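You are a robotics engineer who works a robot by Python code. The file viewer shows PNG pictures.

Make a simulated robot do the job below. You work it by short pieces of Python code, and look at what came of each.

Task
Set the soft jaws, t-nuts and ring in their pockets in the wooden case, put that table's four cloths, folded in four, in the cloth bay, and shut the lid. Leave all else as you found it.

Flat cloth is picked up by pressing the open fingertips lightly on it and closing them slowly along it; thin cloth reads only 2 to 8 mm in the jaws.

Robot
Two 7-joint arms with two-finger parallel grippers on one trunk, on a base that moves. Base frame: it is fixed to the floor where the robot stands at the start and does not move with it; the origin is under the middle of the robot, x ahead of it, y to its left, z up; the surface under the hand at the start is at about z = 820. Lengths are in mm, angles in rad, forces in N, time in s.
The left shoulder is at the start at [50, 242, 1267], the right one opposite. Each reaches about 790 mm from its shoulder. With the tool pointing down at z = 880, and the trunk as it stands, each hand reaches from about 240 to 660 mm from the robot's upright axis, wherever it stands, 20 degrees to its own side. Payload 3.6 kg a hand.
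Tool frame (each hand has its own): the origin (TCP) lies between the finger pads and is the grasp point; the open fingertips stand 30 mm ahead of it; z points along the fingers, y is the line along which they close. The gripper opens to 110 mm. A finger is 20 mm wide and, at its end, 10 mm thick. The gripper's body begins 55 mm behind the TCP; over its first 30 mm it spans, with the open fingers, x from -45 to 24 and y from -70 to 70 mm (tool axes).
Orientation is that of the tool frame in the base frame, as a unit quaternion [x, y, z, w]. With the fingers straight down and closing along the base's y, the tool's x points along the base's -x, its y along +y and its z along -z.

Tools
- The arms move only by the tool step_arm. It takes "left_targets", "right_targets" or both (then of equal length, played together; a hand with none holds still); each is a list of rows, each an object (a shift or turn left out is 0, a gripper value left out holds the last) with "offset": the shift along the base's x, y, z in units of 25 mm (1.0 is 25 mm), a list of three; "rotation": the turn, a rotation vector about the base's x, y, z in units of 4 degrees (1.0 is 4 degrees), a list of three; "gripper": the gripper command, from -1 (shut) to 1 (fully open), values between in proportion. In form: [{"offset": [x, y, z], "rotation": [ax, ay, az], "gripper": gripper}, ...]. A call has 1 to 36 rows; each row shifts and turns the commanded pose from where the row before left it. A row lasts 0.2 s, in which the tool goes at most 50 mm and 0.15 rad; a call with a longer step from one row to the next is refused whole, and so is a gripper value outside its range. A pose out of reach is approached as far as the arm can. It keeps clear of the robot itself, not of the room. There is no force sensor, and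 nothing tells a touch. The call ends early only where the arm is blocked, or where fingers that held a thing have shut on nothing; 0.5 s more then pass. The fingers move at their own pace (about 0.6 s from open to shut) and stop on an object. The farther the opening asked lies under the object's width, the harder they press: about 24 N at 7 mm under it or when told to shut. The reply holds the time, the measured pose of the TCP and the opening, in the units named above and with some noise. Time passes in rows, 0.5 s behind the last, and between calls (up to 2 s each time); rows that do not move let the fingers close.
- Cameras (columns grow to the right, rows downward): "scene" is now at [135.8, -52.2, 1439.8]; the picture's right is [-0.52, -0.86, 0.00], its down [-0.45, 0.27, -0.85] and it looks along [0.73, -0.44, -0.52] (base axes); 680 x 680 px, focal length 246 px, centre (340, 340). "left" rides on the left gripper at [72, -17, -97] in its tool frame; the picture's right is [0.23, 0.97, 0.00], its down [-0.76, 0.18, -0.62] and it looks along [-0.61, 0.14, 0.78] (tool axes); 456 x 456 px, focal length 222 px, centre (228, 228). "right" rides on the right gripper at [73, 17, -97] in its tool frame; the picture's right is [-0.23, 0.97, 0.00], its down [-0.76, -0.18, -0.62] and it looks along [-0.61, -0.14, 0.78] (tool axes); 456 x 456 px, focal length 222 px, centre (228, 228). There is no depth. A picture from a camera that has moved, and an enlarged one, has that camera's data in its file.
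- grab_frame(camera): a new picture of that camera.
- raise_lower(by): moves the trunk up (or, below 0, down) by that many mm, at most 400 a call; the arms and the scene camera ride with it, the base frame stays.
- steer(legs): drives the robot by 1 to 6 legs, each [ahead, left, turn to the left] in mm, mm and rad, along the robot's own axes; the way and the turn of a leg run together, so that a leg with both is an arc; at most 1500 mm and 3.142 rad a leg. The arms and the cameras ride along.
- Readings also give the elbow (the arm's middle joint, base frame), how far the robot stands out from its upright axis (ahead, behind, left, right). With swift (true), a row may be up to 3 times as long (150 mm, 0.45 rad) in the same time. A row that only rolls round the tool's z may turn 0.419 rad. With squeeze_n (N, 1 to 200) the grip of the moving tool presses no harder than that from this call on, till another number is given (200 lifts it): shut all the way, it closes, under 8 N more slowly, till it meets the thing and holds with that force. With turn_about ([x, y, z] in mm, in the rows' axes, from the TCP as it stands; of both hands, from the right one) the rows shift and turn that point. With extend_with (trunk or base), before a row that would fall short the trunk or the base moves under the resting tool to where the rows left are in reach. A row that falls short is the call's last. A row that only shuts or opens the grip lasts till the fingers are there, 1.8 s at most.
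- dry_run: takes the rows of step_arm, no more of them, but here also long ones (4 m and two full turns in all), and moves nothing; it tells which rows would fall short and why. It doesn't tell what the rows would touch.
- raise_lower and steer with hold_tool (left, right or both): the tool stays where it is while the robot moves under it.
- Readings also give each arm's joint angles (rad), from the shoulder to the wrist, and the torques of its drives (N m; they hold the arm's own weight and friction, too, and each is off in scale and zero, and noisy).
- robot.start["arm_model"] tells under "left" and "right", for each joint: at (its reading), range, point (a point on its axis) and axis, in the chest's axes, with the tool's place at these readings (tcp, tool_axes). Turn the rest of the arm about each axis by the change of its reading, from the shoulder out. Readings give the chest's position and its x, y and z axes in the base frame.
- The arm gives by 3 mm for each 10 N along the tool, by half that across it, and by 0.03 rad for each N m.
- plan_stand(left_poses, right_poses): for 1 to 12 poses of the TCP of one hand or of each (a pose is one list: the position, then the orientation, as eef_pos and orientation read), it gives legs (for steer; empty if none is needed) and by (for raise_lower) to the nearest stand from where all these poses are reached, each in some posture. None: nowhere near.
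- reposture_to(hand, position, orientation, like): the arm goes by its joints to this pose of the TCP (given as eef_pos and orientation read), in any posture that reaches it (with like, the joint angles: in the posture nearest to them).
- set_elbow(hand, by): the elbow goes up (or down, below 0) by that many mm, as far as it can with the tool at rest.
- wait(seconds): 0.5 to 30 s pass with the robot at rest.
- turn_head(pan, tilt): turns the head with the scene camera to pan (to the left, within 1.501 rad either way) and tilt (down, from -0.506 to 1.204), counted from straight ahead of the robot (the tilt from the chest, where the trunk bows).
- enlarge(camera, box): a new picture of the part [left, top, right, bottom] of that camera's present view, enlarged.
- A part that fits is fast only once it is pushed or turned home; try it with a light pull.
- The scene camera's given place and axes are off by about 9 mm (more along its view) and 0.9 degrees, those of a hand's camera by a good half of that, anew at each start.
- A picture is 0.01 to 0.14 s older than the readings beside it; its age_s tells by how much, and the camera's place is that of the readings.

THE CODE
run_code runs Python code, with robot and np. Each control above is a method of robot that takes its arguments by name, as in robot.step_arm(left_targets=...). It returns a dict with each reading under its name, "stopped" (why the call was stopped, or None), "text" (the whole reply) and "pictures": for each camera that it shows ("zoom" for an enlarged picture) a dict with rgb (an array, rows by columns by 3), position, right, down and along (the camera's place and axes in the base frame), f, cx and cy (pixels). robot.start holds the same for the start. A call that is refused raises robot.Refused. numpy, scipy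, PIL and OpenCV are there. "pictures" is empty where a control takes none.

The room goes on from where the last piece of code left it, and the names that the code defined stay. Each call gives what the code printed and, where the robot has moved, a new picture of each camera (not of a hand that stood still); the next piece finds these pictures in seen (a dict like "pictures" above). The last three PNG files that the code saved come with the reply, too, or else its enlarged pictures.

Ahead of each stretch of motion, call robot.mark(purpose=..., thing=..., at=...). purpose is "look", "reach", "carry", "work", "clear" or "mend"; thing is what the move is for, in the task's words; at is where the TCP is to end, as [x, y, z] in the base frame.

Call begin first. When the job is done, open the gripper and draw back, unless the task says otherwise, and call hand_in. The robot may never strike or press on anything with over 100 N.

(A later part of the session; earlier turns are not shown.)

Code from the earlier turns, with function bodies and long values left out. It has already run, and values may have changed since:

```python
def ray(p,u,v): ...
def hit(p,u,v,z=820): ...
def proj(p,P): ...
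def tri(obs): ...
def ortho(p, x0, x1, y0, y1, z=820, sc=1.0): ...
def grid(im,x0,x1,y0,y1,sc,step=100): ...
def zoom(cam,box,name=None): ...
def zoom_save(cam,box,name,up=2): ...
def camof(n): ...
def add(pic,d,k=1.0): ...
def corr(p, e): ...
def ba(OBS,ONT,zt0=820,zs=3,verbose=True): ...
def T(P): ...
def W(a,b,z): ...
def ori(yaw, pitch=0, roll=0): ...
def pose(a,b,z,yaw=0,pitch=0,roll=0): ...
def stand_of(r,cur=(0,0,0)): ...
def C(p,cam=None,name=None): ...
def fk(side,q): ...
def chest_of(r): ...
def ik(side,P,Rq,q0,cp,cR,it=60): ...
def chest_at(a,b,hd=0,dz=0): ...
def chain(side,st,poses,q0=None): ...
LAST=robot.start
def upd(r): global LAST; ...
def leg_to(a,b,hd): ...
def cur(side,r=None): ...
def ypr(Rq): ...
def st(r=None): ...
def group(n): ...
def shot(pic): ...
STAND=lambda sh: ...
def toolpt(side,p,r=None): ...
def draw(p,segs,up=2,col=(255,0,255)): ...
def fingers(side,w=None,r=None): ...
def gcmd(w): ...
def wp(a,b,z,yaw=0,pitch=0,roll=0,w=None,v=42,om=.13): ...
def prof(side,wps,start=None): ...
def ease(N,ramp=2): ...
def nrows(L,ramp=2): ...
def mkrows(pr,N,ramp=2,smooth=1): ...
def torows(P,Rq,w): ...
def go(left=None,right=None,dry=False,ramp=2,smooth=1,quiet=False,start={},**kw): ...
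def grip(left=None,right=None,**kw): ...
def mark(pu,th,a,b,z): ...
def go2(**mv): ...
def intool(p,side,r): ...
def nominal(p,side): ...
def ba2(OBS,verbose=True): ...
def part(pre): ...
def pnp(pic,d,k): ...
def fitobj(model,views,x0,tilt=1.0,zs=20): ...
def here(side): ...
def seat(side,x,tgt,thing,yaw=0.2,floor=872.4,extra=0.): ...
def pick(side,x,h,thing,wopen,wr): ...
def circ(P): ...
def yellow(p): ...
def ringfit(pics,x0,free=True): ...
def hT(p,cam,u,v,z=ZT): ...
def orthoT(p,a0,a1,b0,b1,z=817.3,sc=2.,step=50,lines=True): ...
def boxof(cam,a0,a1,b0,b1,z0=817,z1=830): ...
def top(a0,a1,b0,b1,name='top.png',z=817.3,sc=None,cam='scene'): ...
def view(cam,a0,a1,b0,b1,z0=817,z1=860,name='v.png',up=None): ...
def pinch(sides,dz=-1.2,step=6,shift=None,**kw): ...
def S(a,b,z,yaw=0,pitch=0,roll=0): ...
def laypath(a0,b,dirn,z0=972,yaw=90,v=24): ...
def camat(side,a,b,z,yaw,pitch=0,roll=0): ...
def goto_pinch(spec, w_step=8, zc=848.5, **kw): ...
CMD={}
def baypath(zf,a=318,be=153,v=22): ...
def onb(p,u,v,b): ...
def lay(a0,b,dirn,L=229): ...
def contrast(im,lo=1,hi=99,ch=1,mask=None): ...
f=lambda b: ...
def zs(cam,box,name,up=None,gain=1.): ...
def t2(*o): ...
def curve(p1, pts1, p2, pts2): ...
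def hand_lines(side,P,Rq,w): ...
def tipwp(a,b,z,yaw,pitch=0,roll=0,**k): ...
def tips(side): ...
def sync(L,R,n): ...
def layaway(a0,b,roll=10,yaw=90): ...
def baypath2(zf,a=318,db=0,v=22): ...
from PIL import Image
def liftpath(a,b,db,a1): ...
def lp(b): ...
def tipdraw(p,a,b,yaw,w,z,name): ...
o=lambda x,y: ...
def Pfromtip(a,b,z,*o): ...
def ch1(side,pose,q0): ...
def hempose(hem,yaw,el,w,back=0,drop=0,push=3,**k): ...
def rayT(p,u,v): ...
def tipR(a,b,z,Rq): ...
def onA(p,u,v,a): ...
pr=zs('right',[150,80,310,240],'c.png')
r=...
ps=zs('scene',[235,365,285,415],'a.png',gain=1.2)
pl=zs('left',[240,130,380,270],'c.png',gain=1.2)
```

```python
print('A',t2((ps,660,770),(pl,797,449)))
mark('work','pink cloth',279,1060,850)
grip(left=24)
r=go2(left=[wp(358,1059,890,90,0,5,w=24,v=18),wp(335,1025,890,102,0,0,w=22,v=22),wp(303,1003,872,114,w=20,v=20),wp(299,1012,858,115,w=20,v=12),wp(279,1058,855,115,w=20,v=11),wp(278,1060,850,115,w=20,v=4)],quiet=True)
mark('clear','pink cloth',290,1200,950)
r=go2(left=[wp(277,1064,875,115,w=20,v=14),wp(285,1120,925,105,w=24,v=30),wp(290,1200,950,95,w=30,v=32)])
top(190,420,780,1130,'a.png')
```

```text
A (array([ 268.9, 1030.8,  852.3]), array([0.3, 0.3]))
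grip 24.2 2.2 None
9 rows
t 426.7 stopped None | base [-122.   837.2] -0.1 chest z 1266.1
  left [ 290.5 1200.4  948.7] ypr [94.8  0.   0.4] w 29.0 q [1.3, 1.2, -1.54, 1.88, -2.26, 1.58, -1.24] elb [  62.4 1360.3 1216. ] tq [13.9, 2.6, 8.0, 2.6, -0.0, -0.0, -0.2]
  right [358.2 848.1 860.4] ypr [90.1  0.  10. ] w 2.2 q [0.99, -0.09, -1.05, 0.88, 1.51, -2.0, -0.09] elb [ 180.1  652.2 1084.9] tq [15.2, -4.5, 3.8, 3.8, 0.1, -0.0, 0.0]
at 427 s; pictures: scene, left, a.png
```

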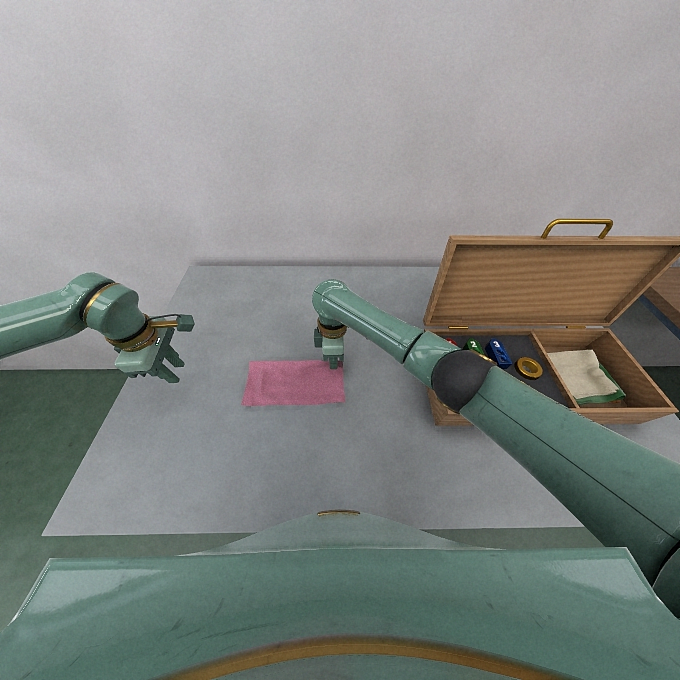

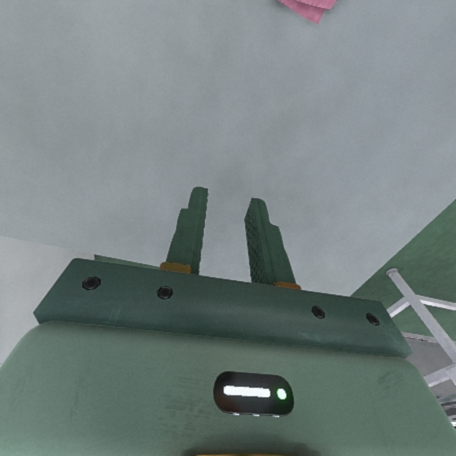

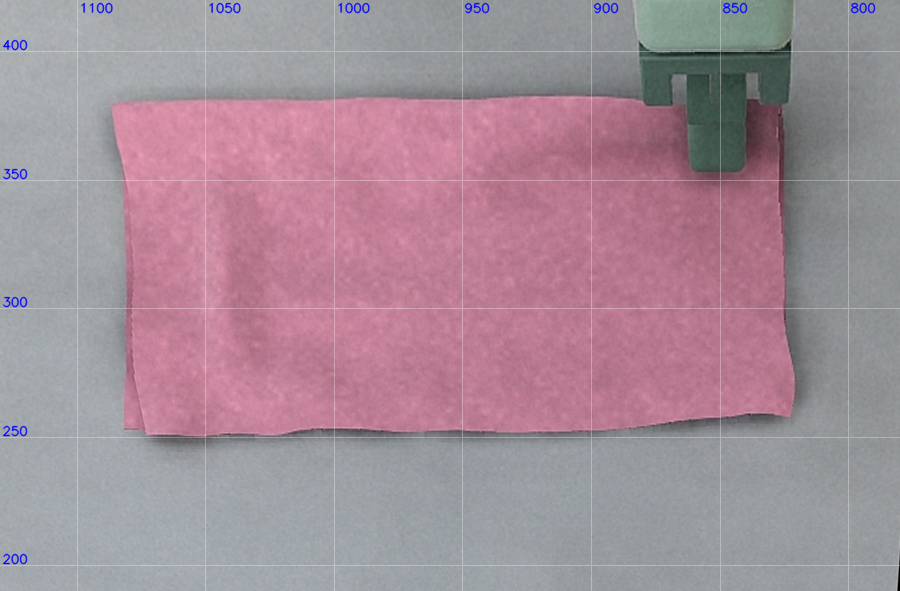

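```python
mark('reach','pink cloth',316,953,874)
grip(right=26)
r=go2(right=[wp(358,848,888,90,0,5,w=28,v=18),wp(348,878,915,68,w=44,v=30),wp(322,941,900,12,w=84,v=30),wp(316,953,874,0,w=84,v=18)])
p=robot.grab_frame(camera='right')['pictures']['right']
Image.fromarray(orthoT(C(p,'right'),220,420,790,1130,822,3)).save('b.png')
top(190,420,780,1130,'a.png')
```

```text
grip 29.0 26.2 None
16 rows
t 431.4 stopped None | base [-122.   837.2] -0.1 chest z 1266.1
  left [ 289.8 1200.3  948.2] ypr [94.9  0.1  0.3] w 29.0 q [1.3, 1.2, -1.54, 1.88, -2.26, 1.58, -1.24] elb [  62.4 1360.4 1214.8] tq [13.3, 3.4, 8.2, 2.5, 0.1, -0.1, -0.2]
  right [315.5 953.7 873.5] ypr [ 0.2 -0.  -0.4] w 84.2 q [0.93, -0.3, -1.12, 0.93, 1.26, -1.95, 1.68] elb [ 155.1  714.4 1080.9] tq [13.0, -6.7, 3.8, 4.7, 0.0, 0.0, -0.0]
at 431 s; pictures: scene, right, b.png, a.png
```

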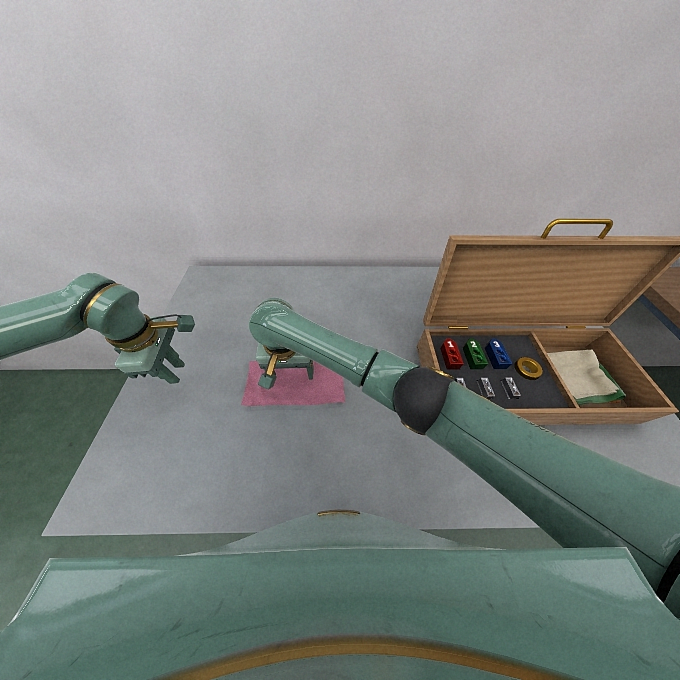

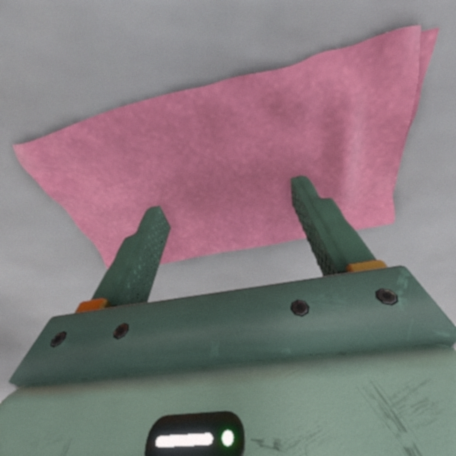

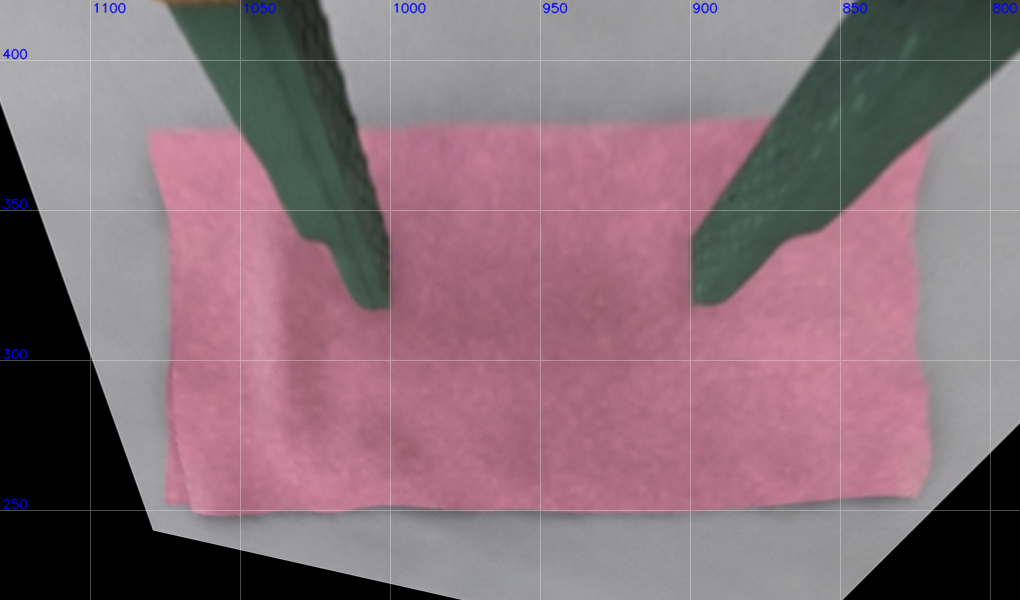

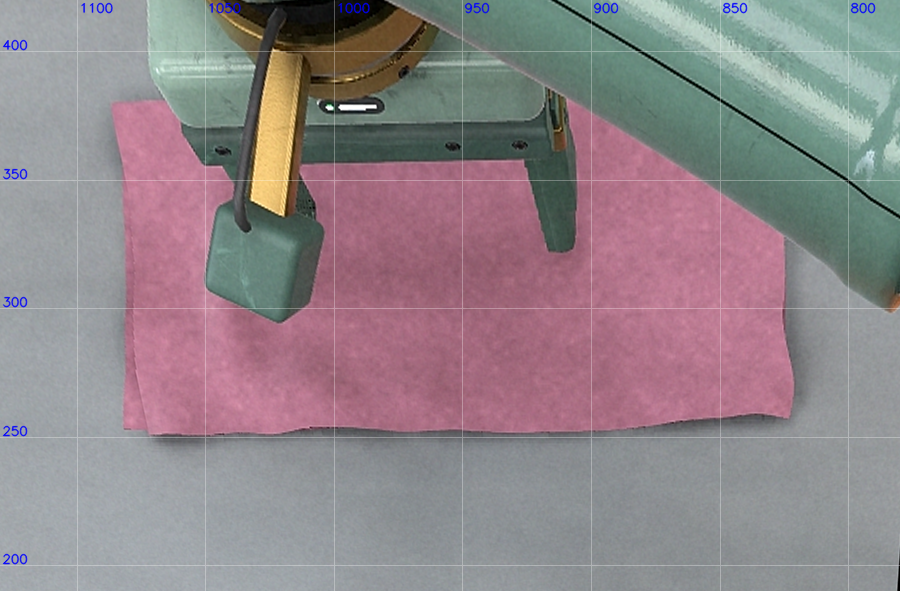

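```python
mark('work','pink cloth',314,950,846.5)
r=goto_pinch(dict(right=(314,950,0)),w_step=8,zc=846.5)
p=robot.grab_frame(camera='right')['pictures']['right']
Image.fromarray(orthoT(C(p,'right'),220,420,790,1130,822,3)).save('b.png')
top(190,420,780,1130,'a.png')
```

```text
t 436.2 stopped None | base [-122.   837.2] -0.1 chest z 1266.1
  left [ 289.5 1200.2  948.3] ypr [94.9  0.1  0.3] w 29.0 q [1.3, 1.2, -1.54, 1.88, -2.26, 1.58, -1.24] elb [  62.4 1360.4 1214.8] tq [13.8, 3.4, 8.1, 2.5, 0.1, -0.1, -0.3]
  right [314.  950.2 848.9] ypr [-0.1 -0.   0.2] w 9.8 q [0.9, -0.3, -1.13, 0.88, 1.2, -1.85, 1.61] elb [ 149.5  714.1 1075. ] tq [10.0, -5.9, 2.2, 3.5, 0.1, 0.2, 0.0]
at 436 s; pictures: scene, right, b.png, a.png
```

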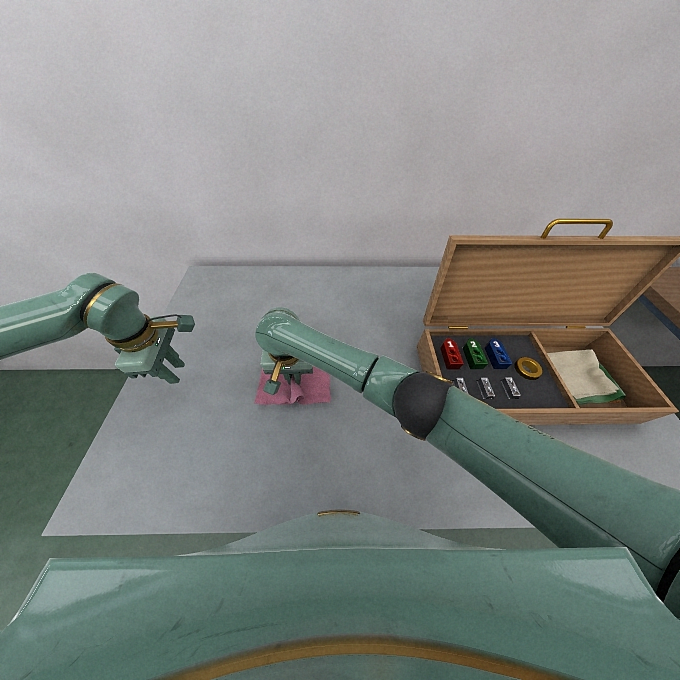

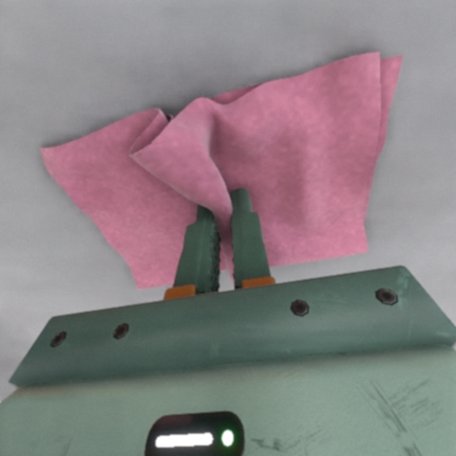

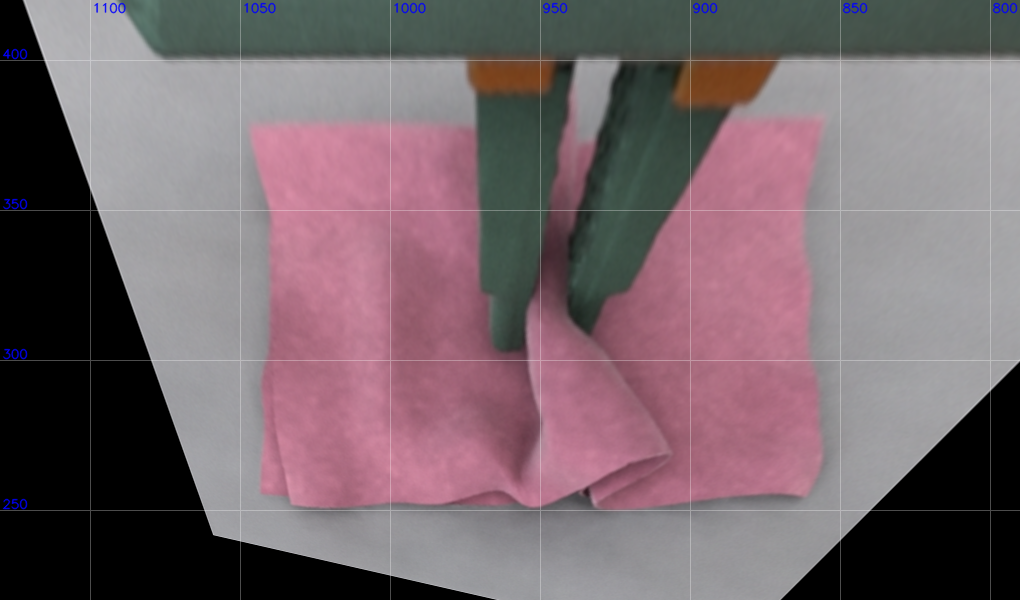

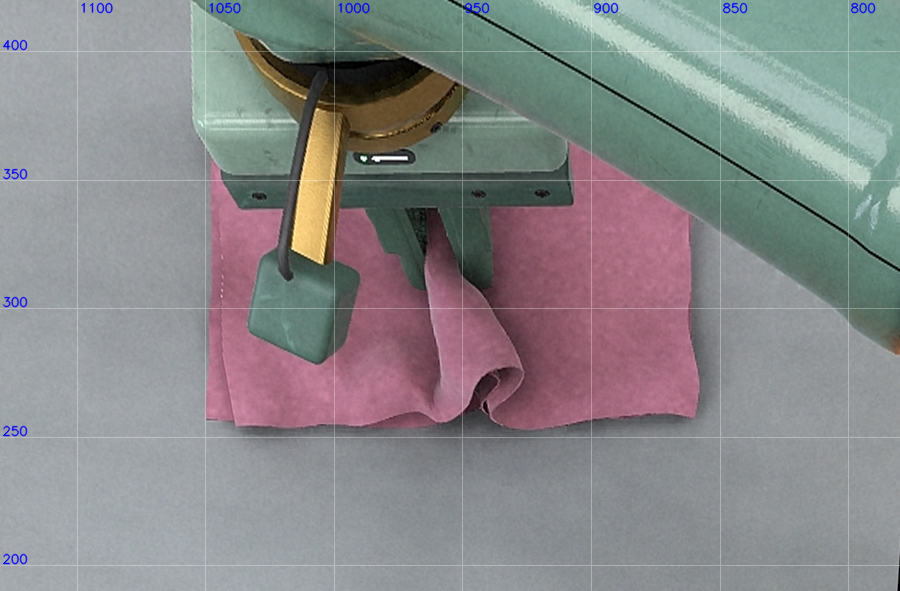

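```python
mark('work','pink cloth',315,935,1035)
r=go2(right=[wp(314,950,890,0,v=16),wp(314,948,980,0,v=22),wp(315,935,1035,0,v=24)],start=CMD)
view('scene',235,395,860,1020,880,1030,'a.png',up=2)
zs('right',[130,40,350,260],'b.png');
```

```text
11 rows
t 438.8 stopped None | base [-122.1  837.2] -0.1 chest z 1266.5
  left [ 289.7 1200.3  948.2] ypr [94.9  0.1  0.3] w 29.0 q [1.29, 1.2, -1.54, 1.88, -2.26, 1.58, -1.24] elb [  62.2 1360.5 1216.2] tq [13.7, 3.2, 8.1, 2.6, 0.1, -0.0, -0.2]
  right [ 314.9  934.5 1035.1] ypr [-0.2 -0.2  0.3] w 9.5 q [1.25, -0.15, -1.17, 1.3, 1.93, -2.37, 2.18] elb [ 213.2  671.7 1155.9] tq [14.9, -4.1, 6.6, 2.8, 0.0, -0.0, -0.1]
at 442 s; pictures: scene, right, a.png, b.png
```

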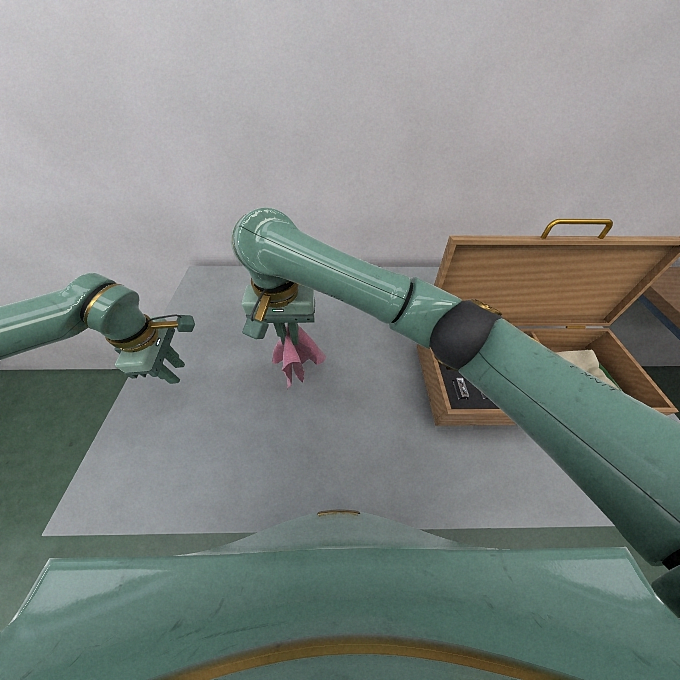

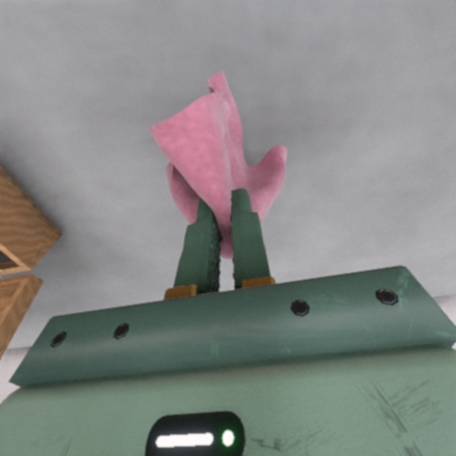

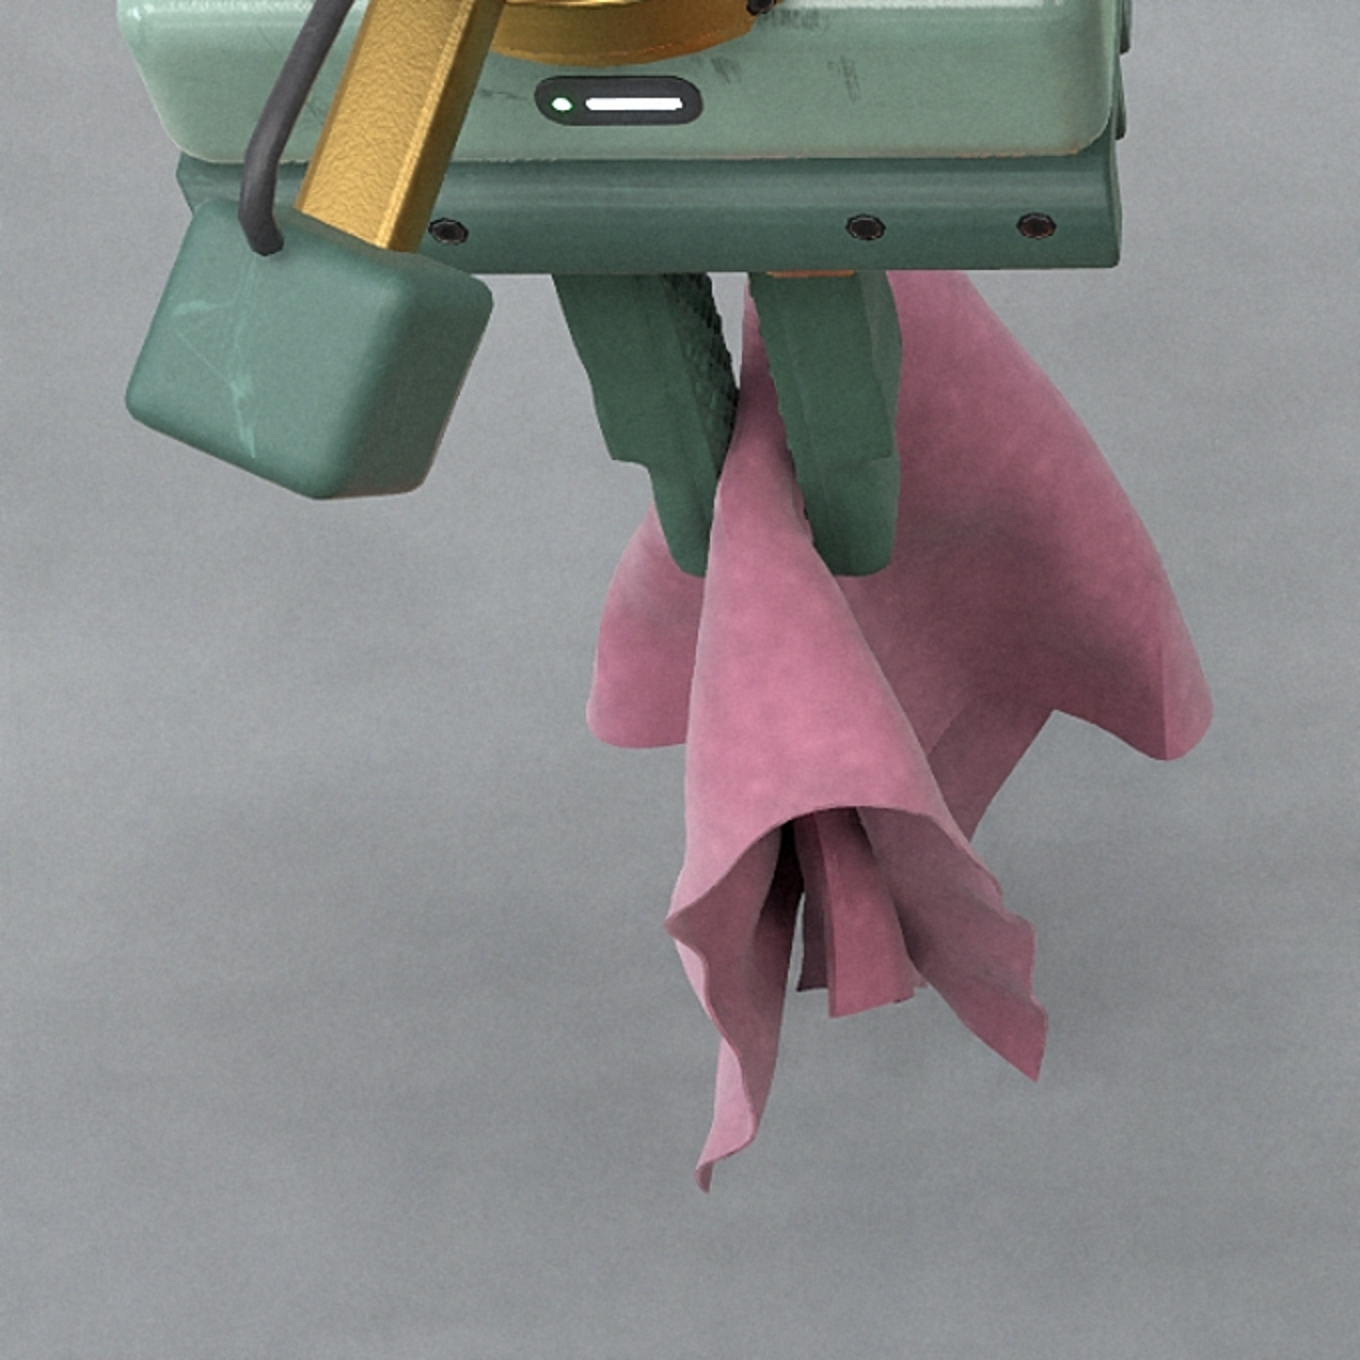

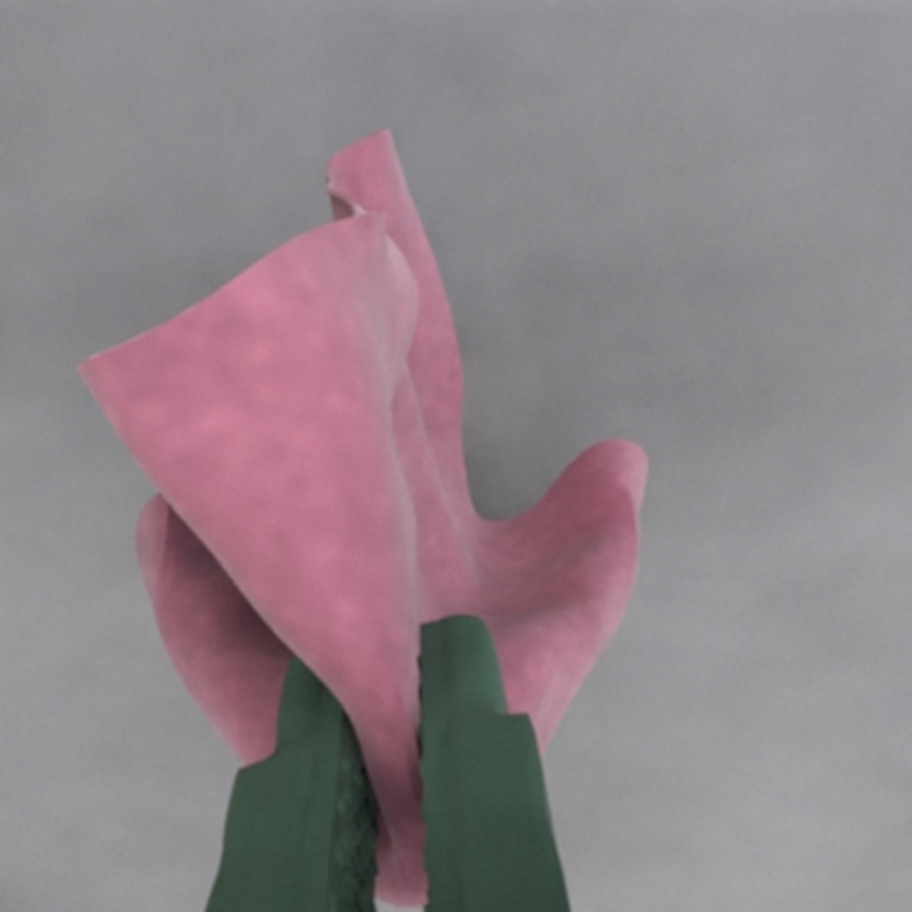

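```python
ps=view('scene',235,395,860,1020,880,1030,'a.png',up=2)
pr=zs('right',[130,40,350,260],'b.png')
for px in [(835,1015),(800,990),(915,995),(1055,712),(1037,1080),(707,1192),(1170,758),(640,748)]:
    print(px,[np.round(T(hit(ps,px[0]/2,px[1]/2,z))).astype(int).tolist() for z in (821,860,900,940)])
print('outer L',t2((ps,707,1192),(pr,388,128)))
print('lobe L',t2((ps,590,725),(pr,640,450)),'lobe R',t2((ps,1205,735),(pr,140,520)))
zs('scene',[277,355,317,395],'b.png',gain=1.5)
st()
```

```text
(835, 1015) [[329, 956, 821], [309, 949, 860], [288, 941, 900], [267, 934, 940]]
(800, 990) [[334, 964, 821], [314, 956, 860], [293, 948, 900], [271, 940, 940]]
(915, 995) [[333, 941, 821], [313, 935, 860], [292, 928, 900], [271, 922, 940]]
(1055, 712) [[399, 918, 821], [374, 913, 860], [348, 908, 900], [323, 903, 940]]
(1037, 1080) [[315, 916, 821], [295, 911, 860], [276, 907, 900], [256, 902, 940]]
(707, 1192) [[292, 977, 821], [274, 968, 860], [256, 959, 900], [238, 950, 940]]
(1170, 758) [[387, 893, 821], [363, 890, 860], [338, 887, 900], [314, 884, 940]]
(640, 748) [[390, 1002, 821], [366, 992, 860], [341, 981, 900], [316, 970, 940]]
outer L (array([246.4, 951.4, 923.8]), array([2.9, 2.9]))
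lobe L (array([304.9, 978. , 961.7]), array([5.3, 5.3])) lobe R (array([304.7, 880.6, 950.1]), array([6.9, 6.9]))
t 438.8 stopped None | base [-122.1  837.2] -0.1 chest z 1266.5
  left [ 289.7 1200.3  948.2] ypr [94.9  0.1  0.3] w 29.0 q [1.29, 1.2, -1.54, 1.88, -2.26, 1.58, -1.24] elb [  62.2 1360.5 1216.2] tq [13.7, 3.2, 8.1, 2.6, 0.1, -0.0, -0.2]
  right [ 314.9  934.5 1035.1] ypr [-0.2 -0.2  0.3] w 9.5 q [1.25, -0.15, -1.17, 1.3, 1.93, -2.37, 2.18] elb [ 213.2  671.7 1155.9] tq [14.9, -4.1, 6.6, 2.8, 0.0, -0.0, -0.1]
at 442 s; pictures: a.png, b.png
```

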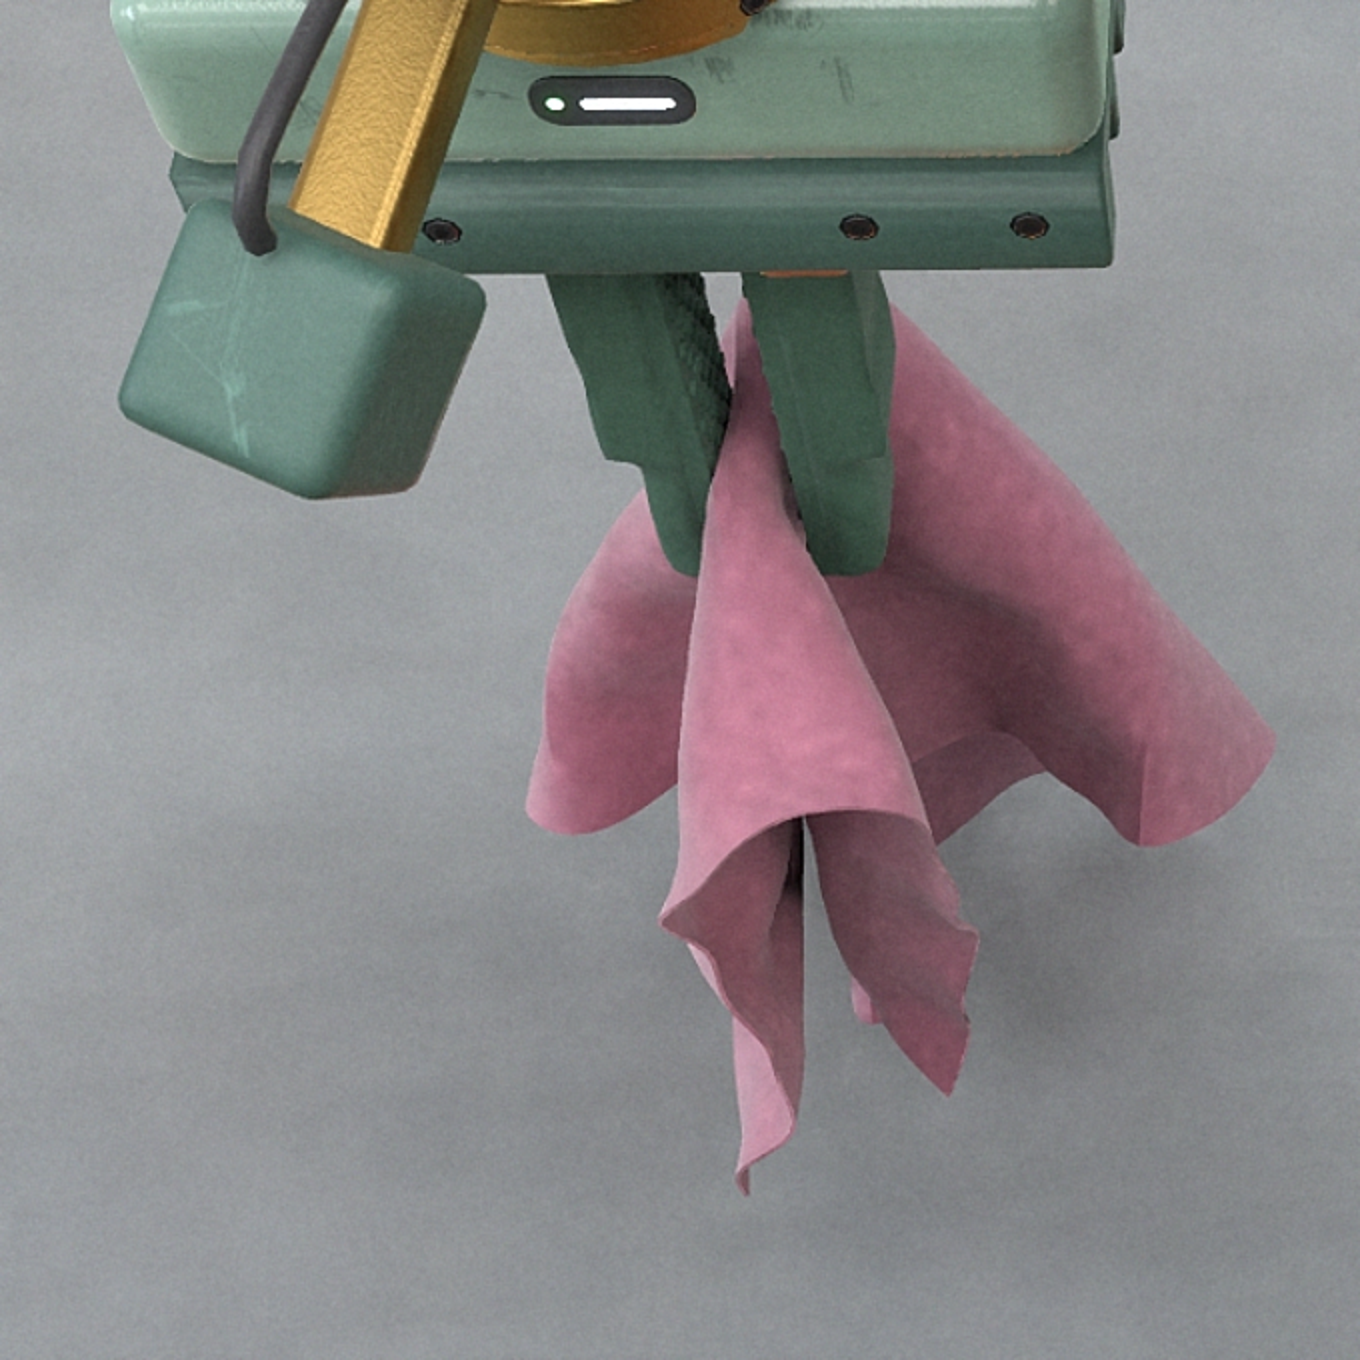

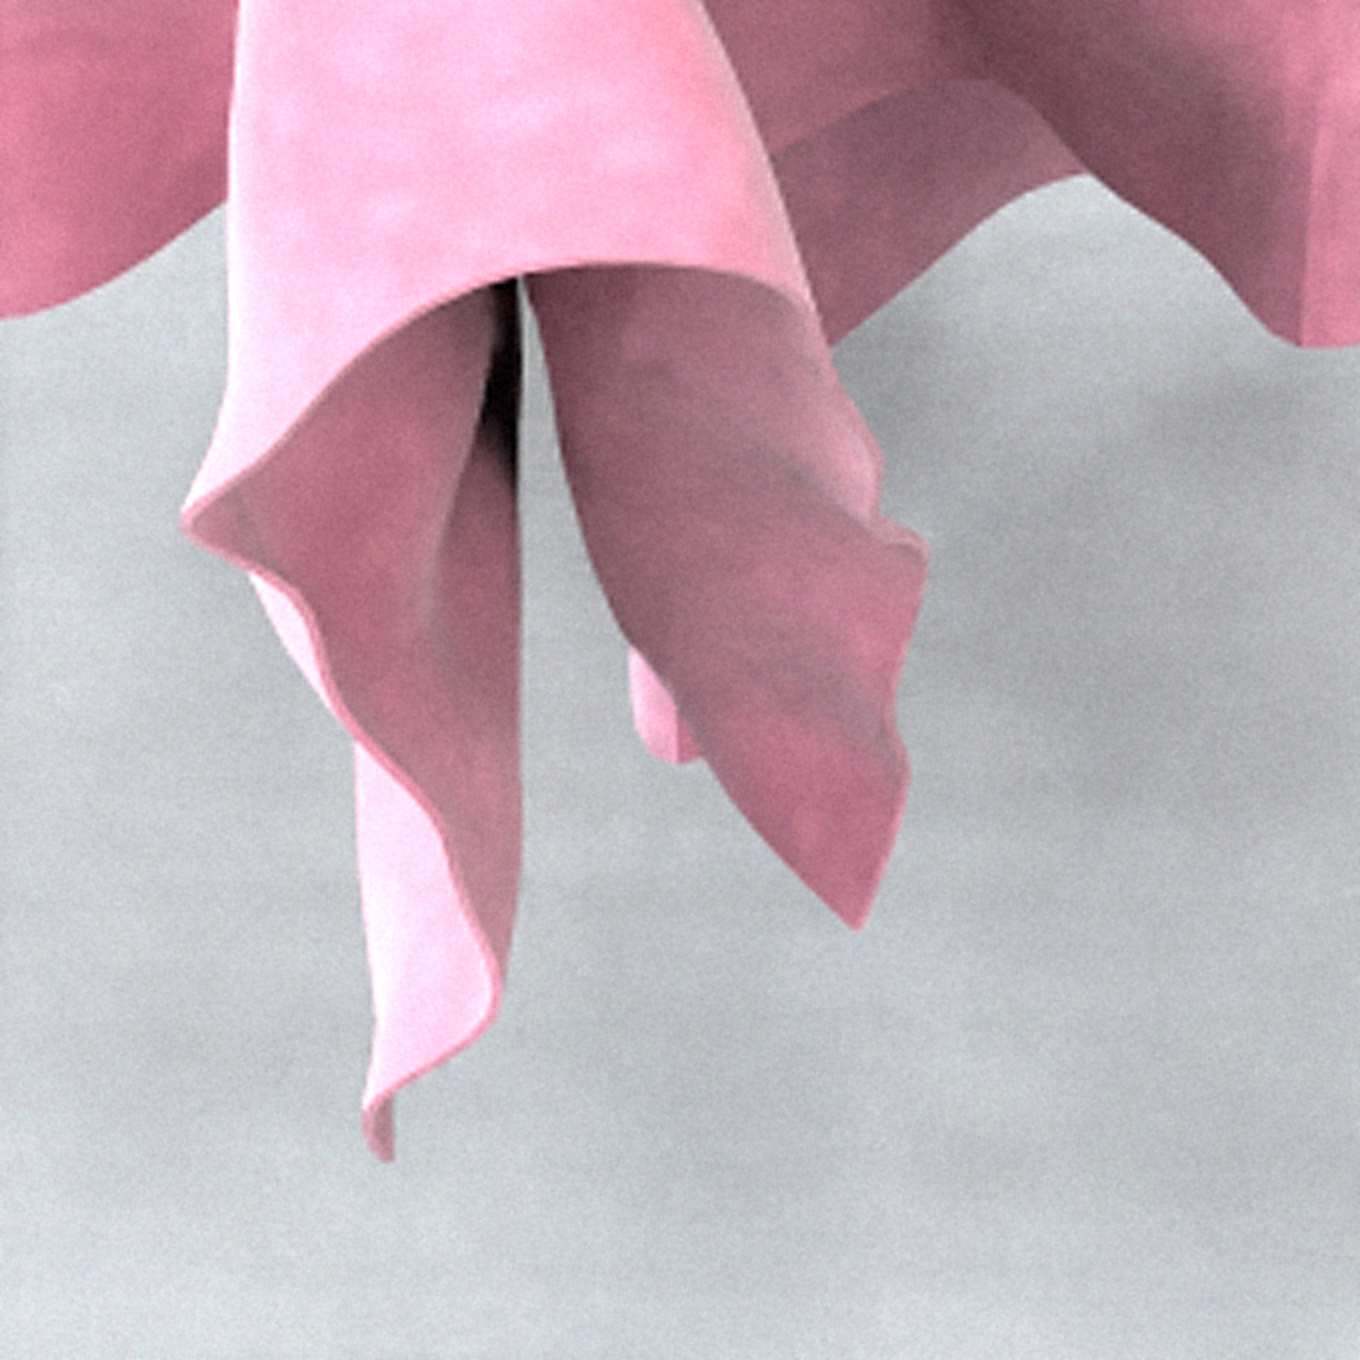

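```python
np.set_printoptions(precision=2,suppress=True)
stn=(-122.1,837.2,-0.1,0)
chain('right',stn,[(315,900,1100,40),(320,870,1130,120),(330,850,1140,200,-15),(340,850,1140,255,-35),(340,850,1140,270,-40)],LAST['right_joint angles'])
print()
chain('right',stn,[(320,900,1100,-15,-10),(340,860,1130,-28,-35)],LAST['right_joint angles'])
print()
chain('left',stn,[(330,1150,1020,90,-50),(350,1060,1060,85,-90),(350,1010,1075,85,-105),(350,1010,1075,180,0,-105+0),(350,1010,1075,265,105),(330,1030,1230,270,50),(330,1030,1230,270,20),(200,1030,860,270,35)],LAST['left_joint angles'])
```

```text
right (315, 900, 1100, 40) [1.35, -0.07, -1.11, 1.42, 2.23, -2.6, 1.7] 0.0 0.0 elbow [ 226.64  644.05 1187.38]
right (320, 870, 1130, 120) [1.38, -0.01, -1.04, 1.49, 2.47, -2.83, 0.5] 0.1 0.0 elbow [ 231.3   624.01 1195.65]
right (330, 850, 1140, 200, -15) [1.26, 0.06, -0.93, 1.74, 2.24, -2.86, -0.91] 0.0 0.0 elbow [ 222.75  600.63 1162.25]
right (340, 850, 1140, 255, -35) [0.85, -0.16, -0.35, 1.83, 2.0, -2.86, -2.26] 0.0 0.0 elbow [ 160.13  654.92 1065.97]
right (340, 850, 1140, 270, -40) [0.86, -0.17, -0.27, 1.73, 2.16, -2.86, -2.5] 0.0 0.0 elbow [ 162.68  654.36 1068.78]

right (320, 900, 1100, -15, -10) [1.44, -0.05, -1.19, 1.27, 2.33, -2.4, 2.46] 0.1 0.0 elbow [ 232.95  638.5  1211.66]
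right (340, 860, 1130, -28, -35) [1.48, 0.05, -1.14, 1.02, 2.75, -2.42, 2.48] 0.1 0.001 elbow [ 237.71  607.21 1223.89]

left (330, 1150, 1020, 90, -50) [1.13, 1.2, -1.27, 1.53, -1.26, 1.41, -1.92] 0.0 0.0 elbow [  54.41 1358.73 1204.22]
left (350, 1060, 1060, 85, -90) [0.94, 0.92, -1.12, 1.3, -0.78, 1.6, -2.3] 0.0 0.0 elbow [  95.31 1311.42 1139.84]
left (350, 1010, 1075, 85, -105) [0.85, 0.79, -1.05, 1.3, -0.61, 1.57, -2.36] 0.1 0.0 elbow [ 103.06 1283.38 1106.51]
left (350, 1010, 1075, 180, 0, -105) [1.94, -0.4, -2.57, 1.62, -1.64, 2.83, -3.0] 242.3 2.563 elbow [ 205.01  941.88 1322.24]
left (350, 1010, 1075, 265, 105) [1.8, -0.4, -2.57, 1.37, -1.57, 2.86, -3.0] 248.4 2.496 elbow [ 209.89  941.88 1284.24]
left (330, 1030, 1230, 270, 50) [0.77, 1.08, -0.38, 1.79, -1.41, 1.52, -3.0] 76.1 1.619 elbow [  49.53 1348.39 1163.1 ]
left (330, 1030, 1230, 270, 20) [2.15, 0.97, -1.78, 1.85, -1.49, 1.57, -3.0] 11.9 1.309 elbow [ 107.28 1320.11 1356.89]
left (200, 1030, 860, 270, 35) [1.77, 0.77, -2.57, 2.02, -2.86, -0.04, -2.45] 79.2 0.174 elbow [ 166.01 1283.25 1269.52]
at 442 s; pictures: none, as the robot has not moved
```

```python
st()
```

```text
t 438.8 stopped None | base [-122.1   837.17] -0.1 chest z 1266.5
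  left [ 289.66 1200.29  948.2 ] ypr [94.92  0.11  0.35] w 29.0 q [1.29, 1.2, -1.54, 1.88, -2.26, 1.58, -1.24] elb [  62.2  1360.52 1216.2 ] tq [13.7, 3.2, 8.1, 2.6, 0.1, -0.0, -0.2]
  right [ 314.88  934.46 1035.1 ] ypr [-0.17 -0.18  0.31] w 9.5 q [1.25, -0.15, -1.17, 1.3, 1.93, -2.37, 2.18] elb [ 213.21  671.69 1155.9 ] tq [14.9, -4.1, 6.6, 2.8, 0.0, -0.0, -0.1]
at 442 s; pictures: none, as the robot has not moved
```

```python
pS=view('scene',150,450,780,1120,817,1060,'a.png',up=2)
pL=zs('left',[0,0,456,456],'b.png')
pR=zs('right',[0,0,456,456],'c.png')
print(pS['rgb'].shape,pL['rgb'].shape)
```

```text
(680, 680, 3) (456, 456, 3)
at 442 s; pictures: a.png, b.png, c.png
```

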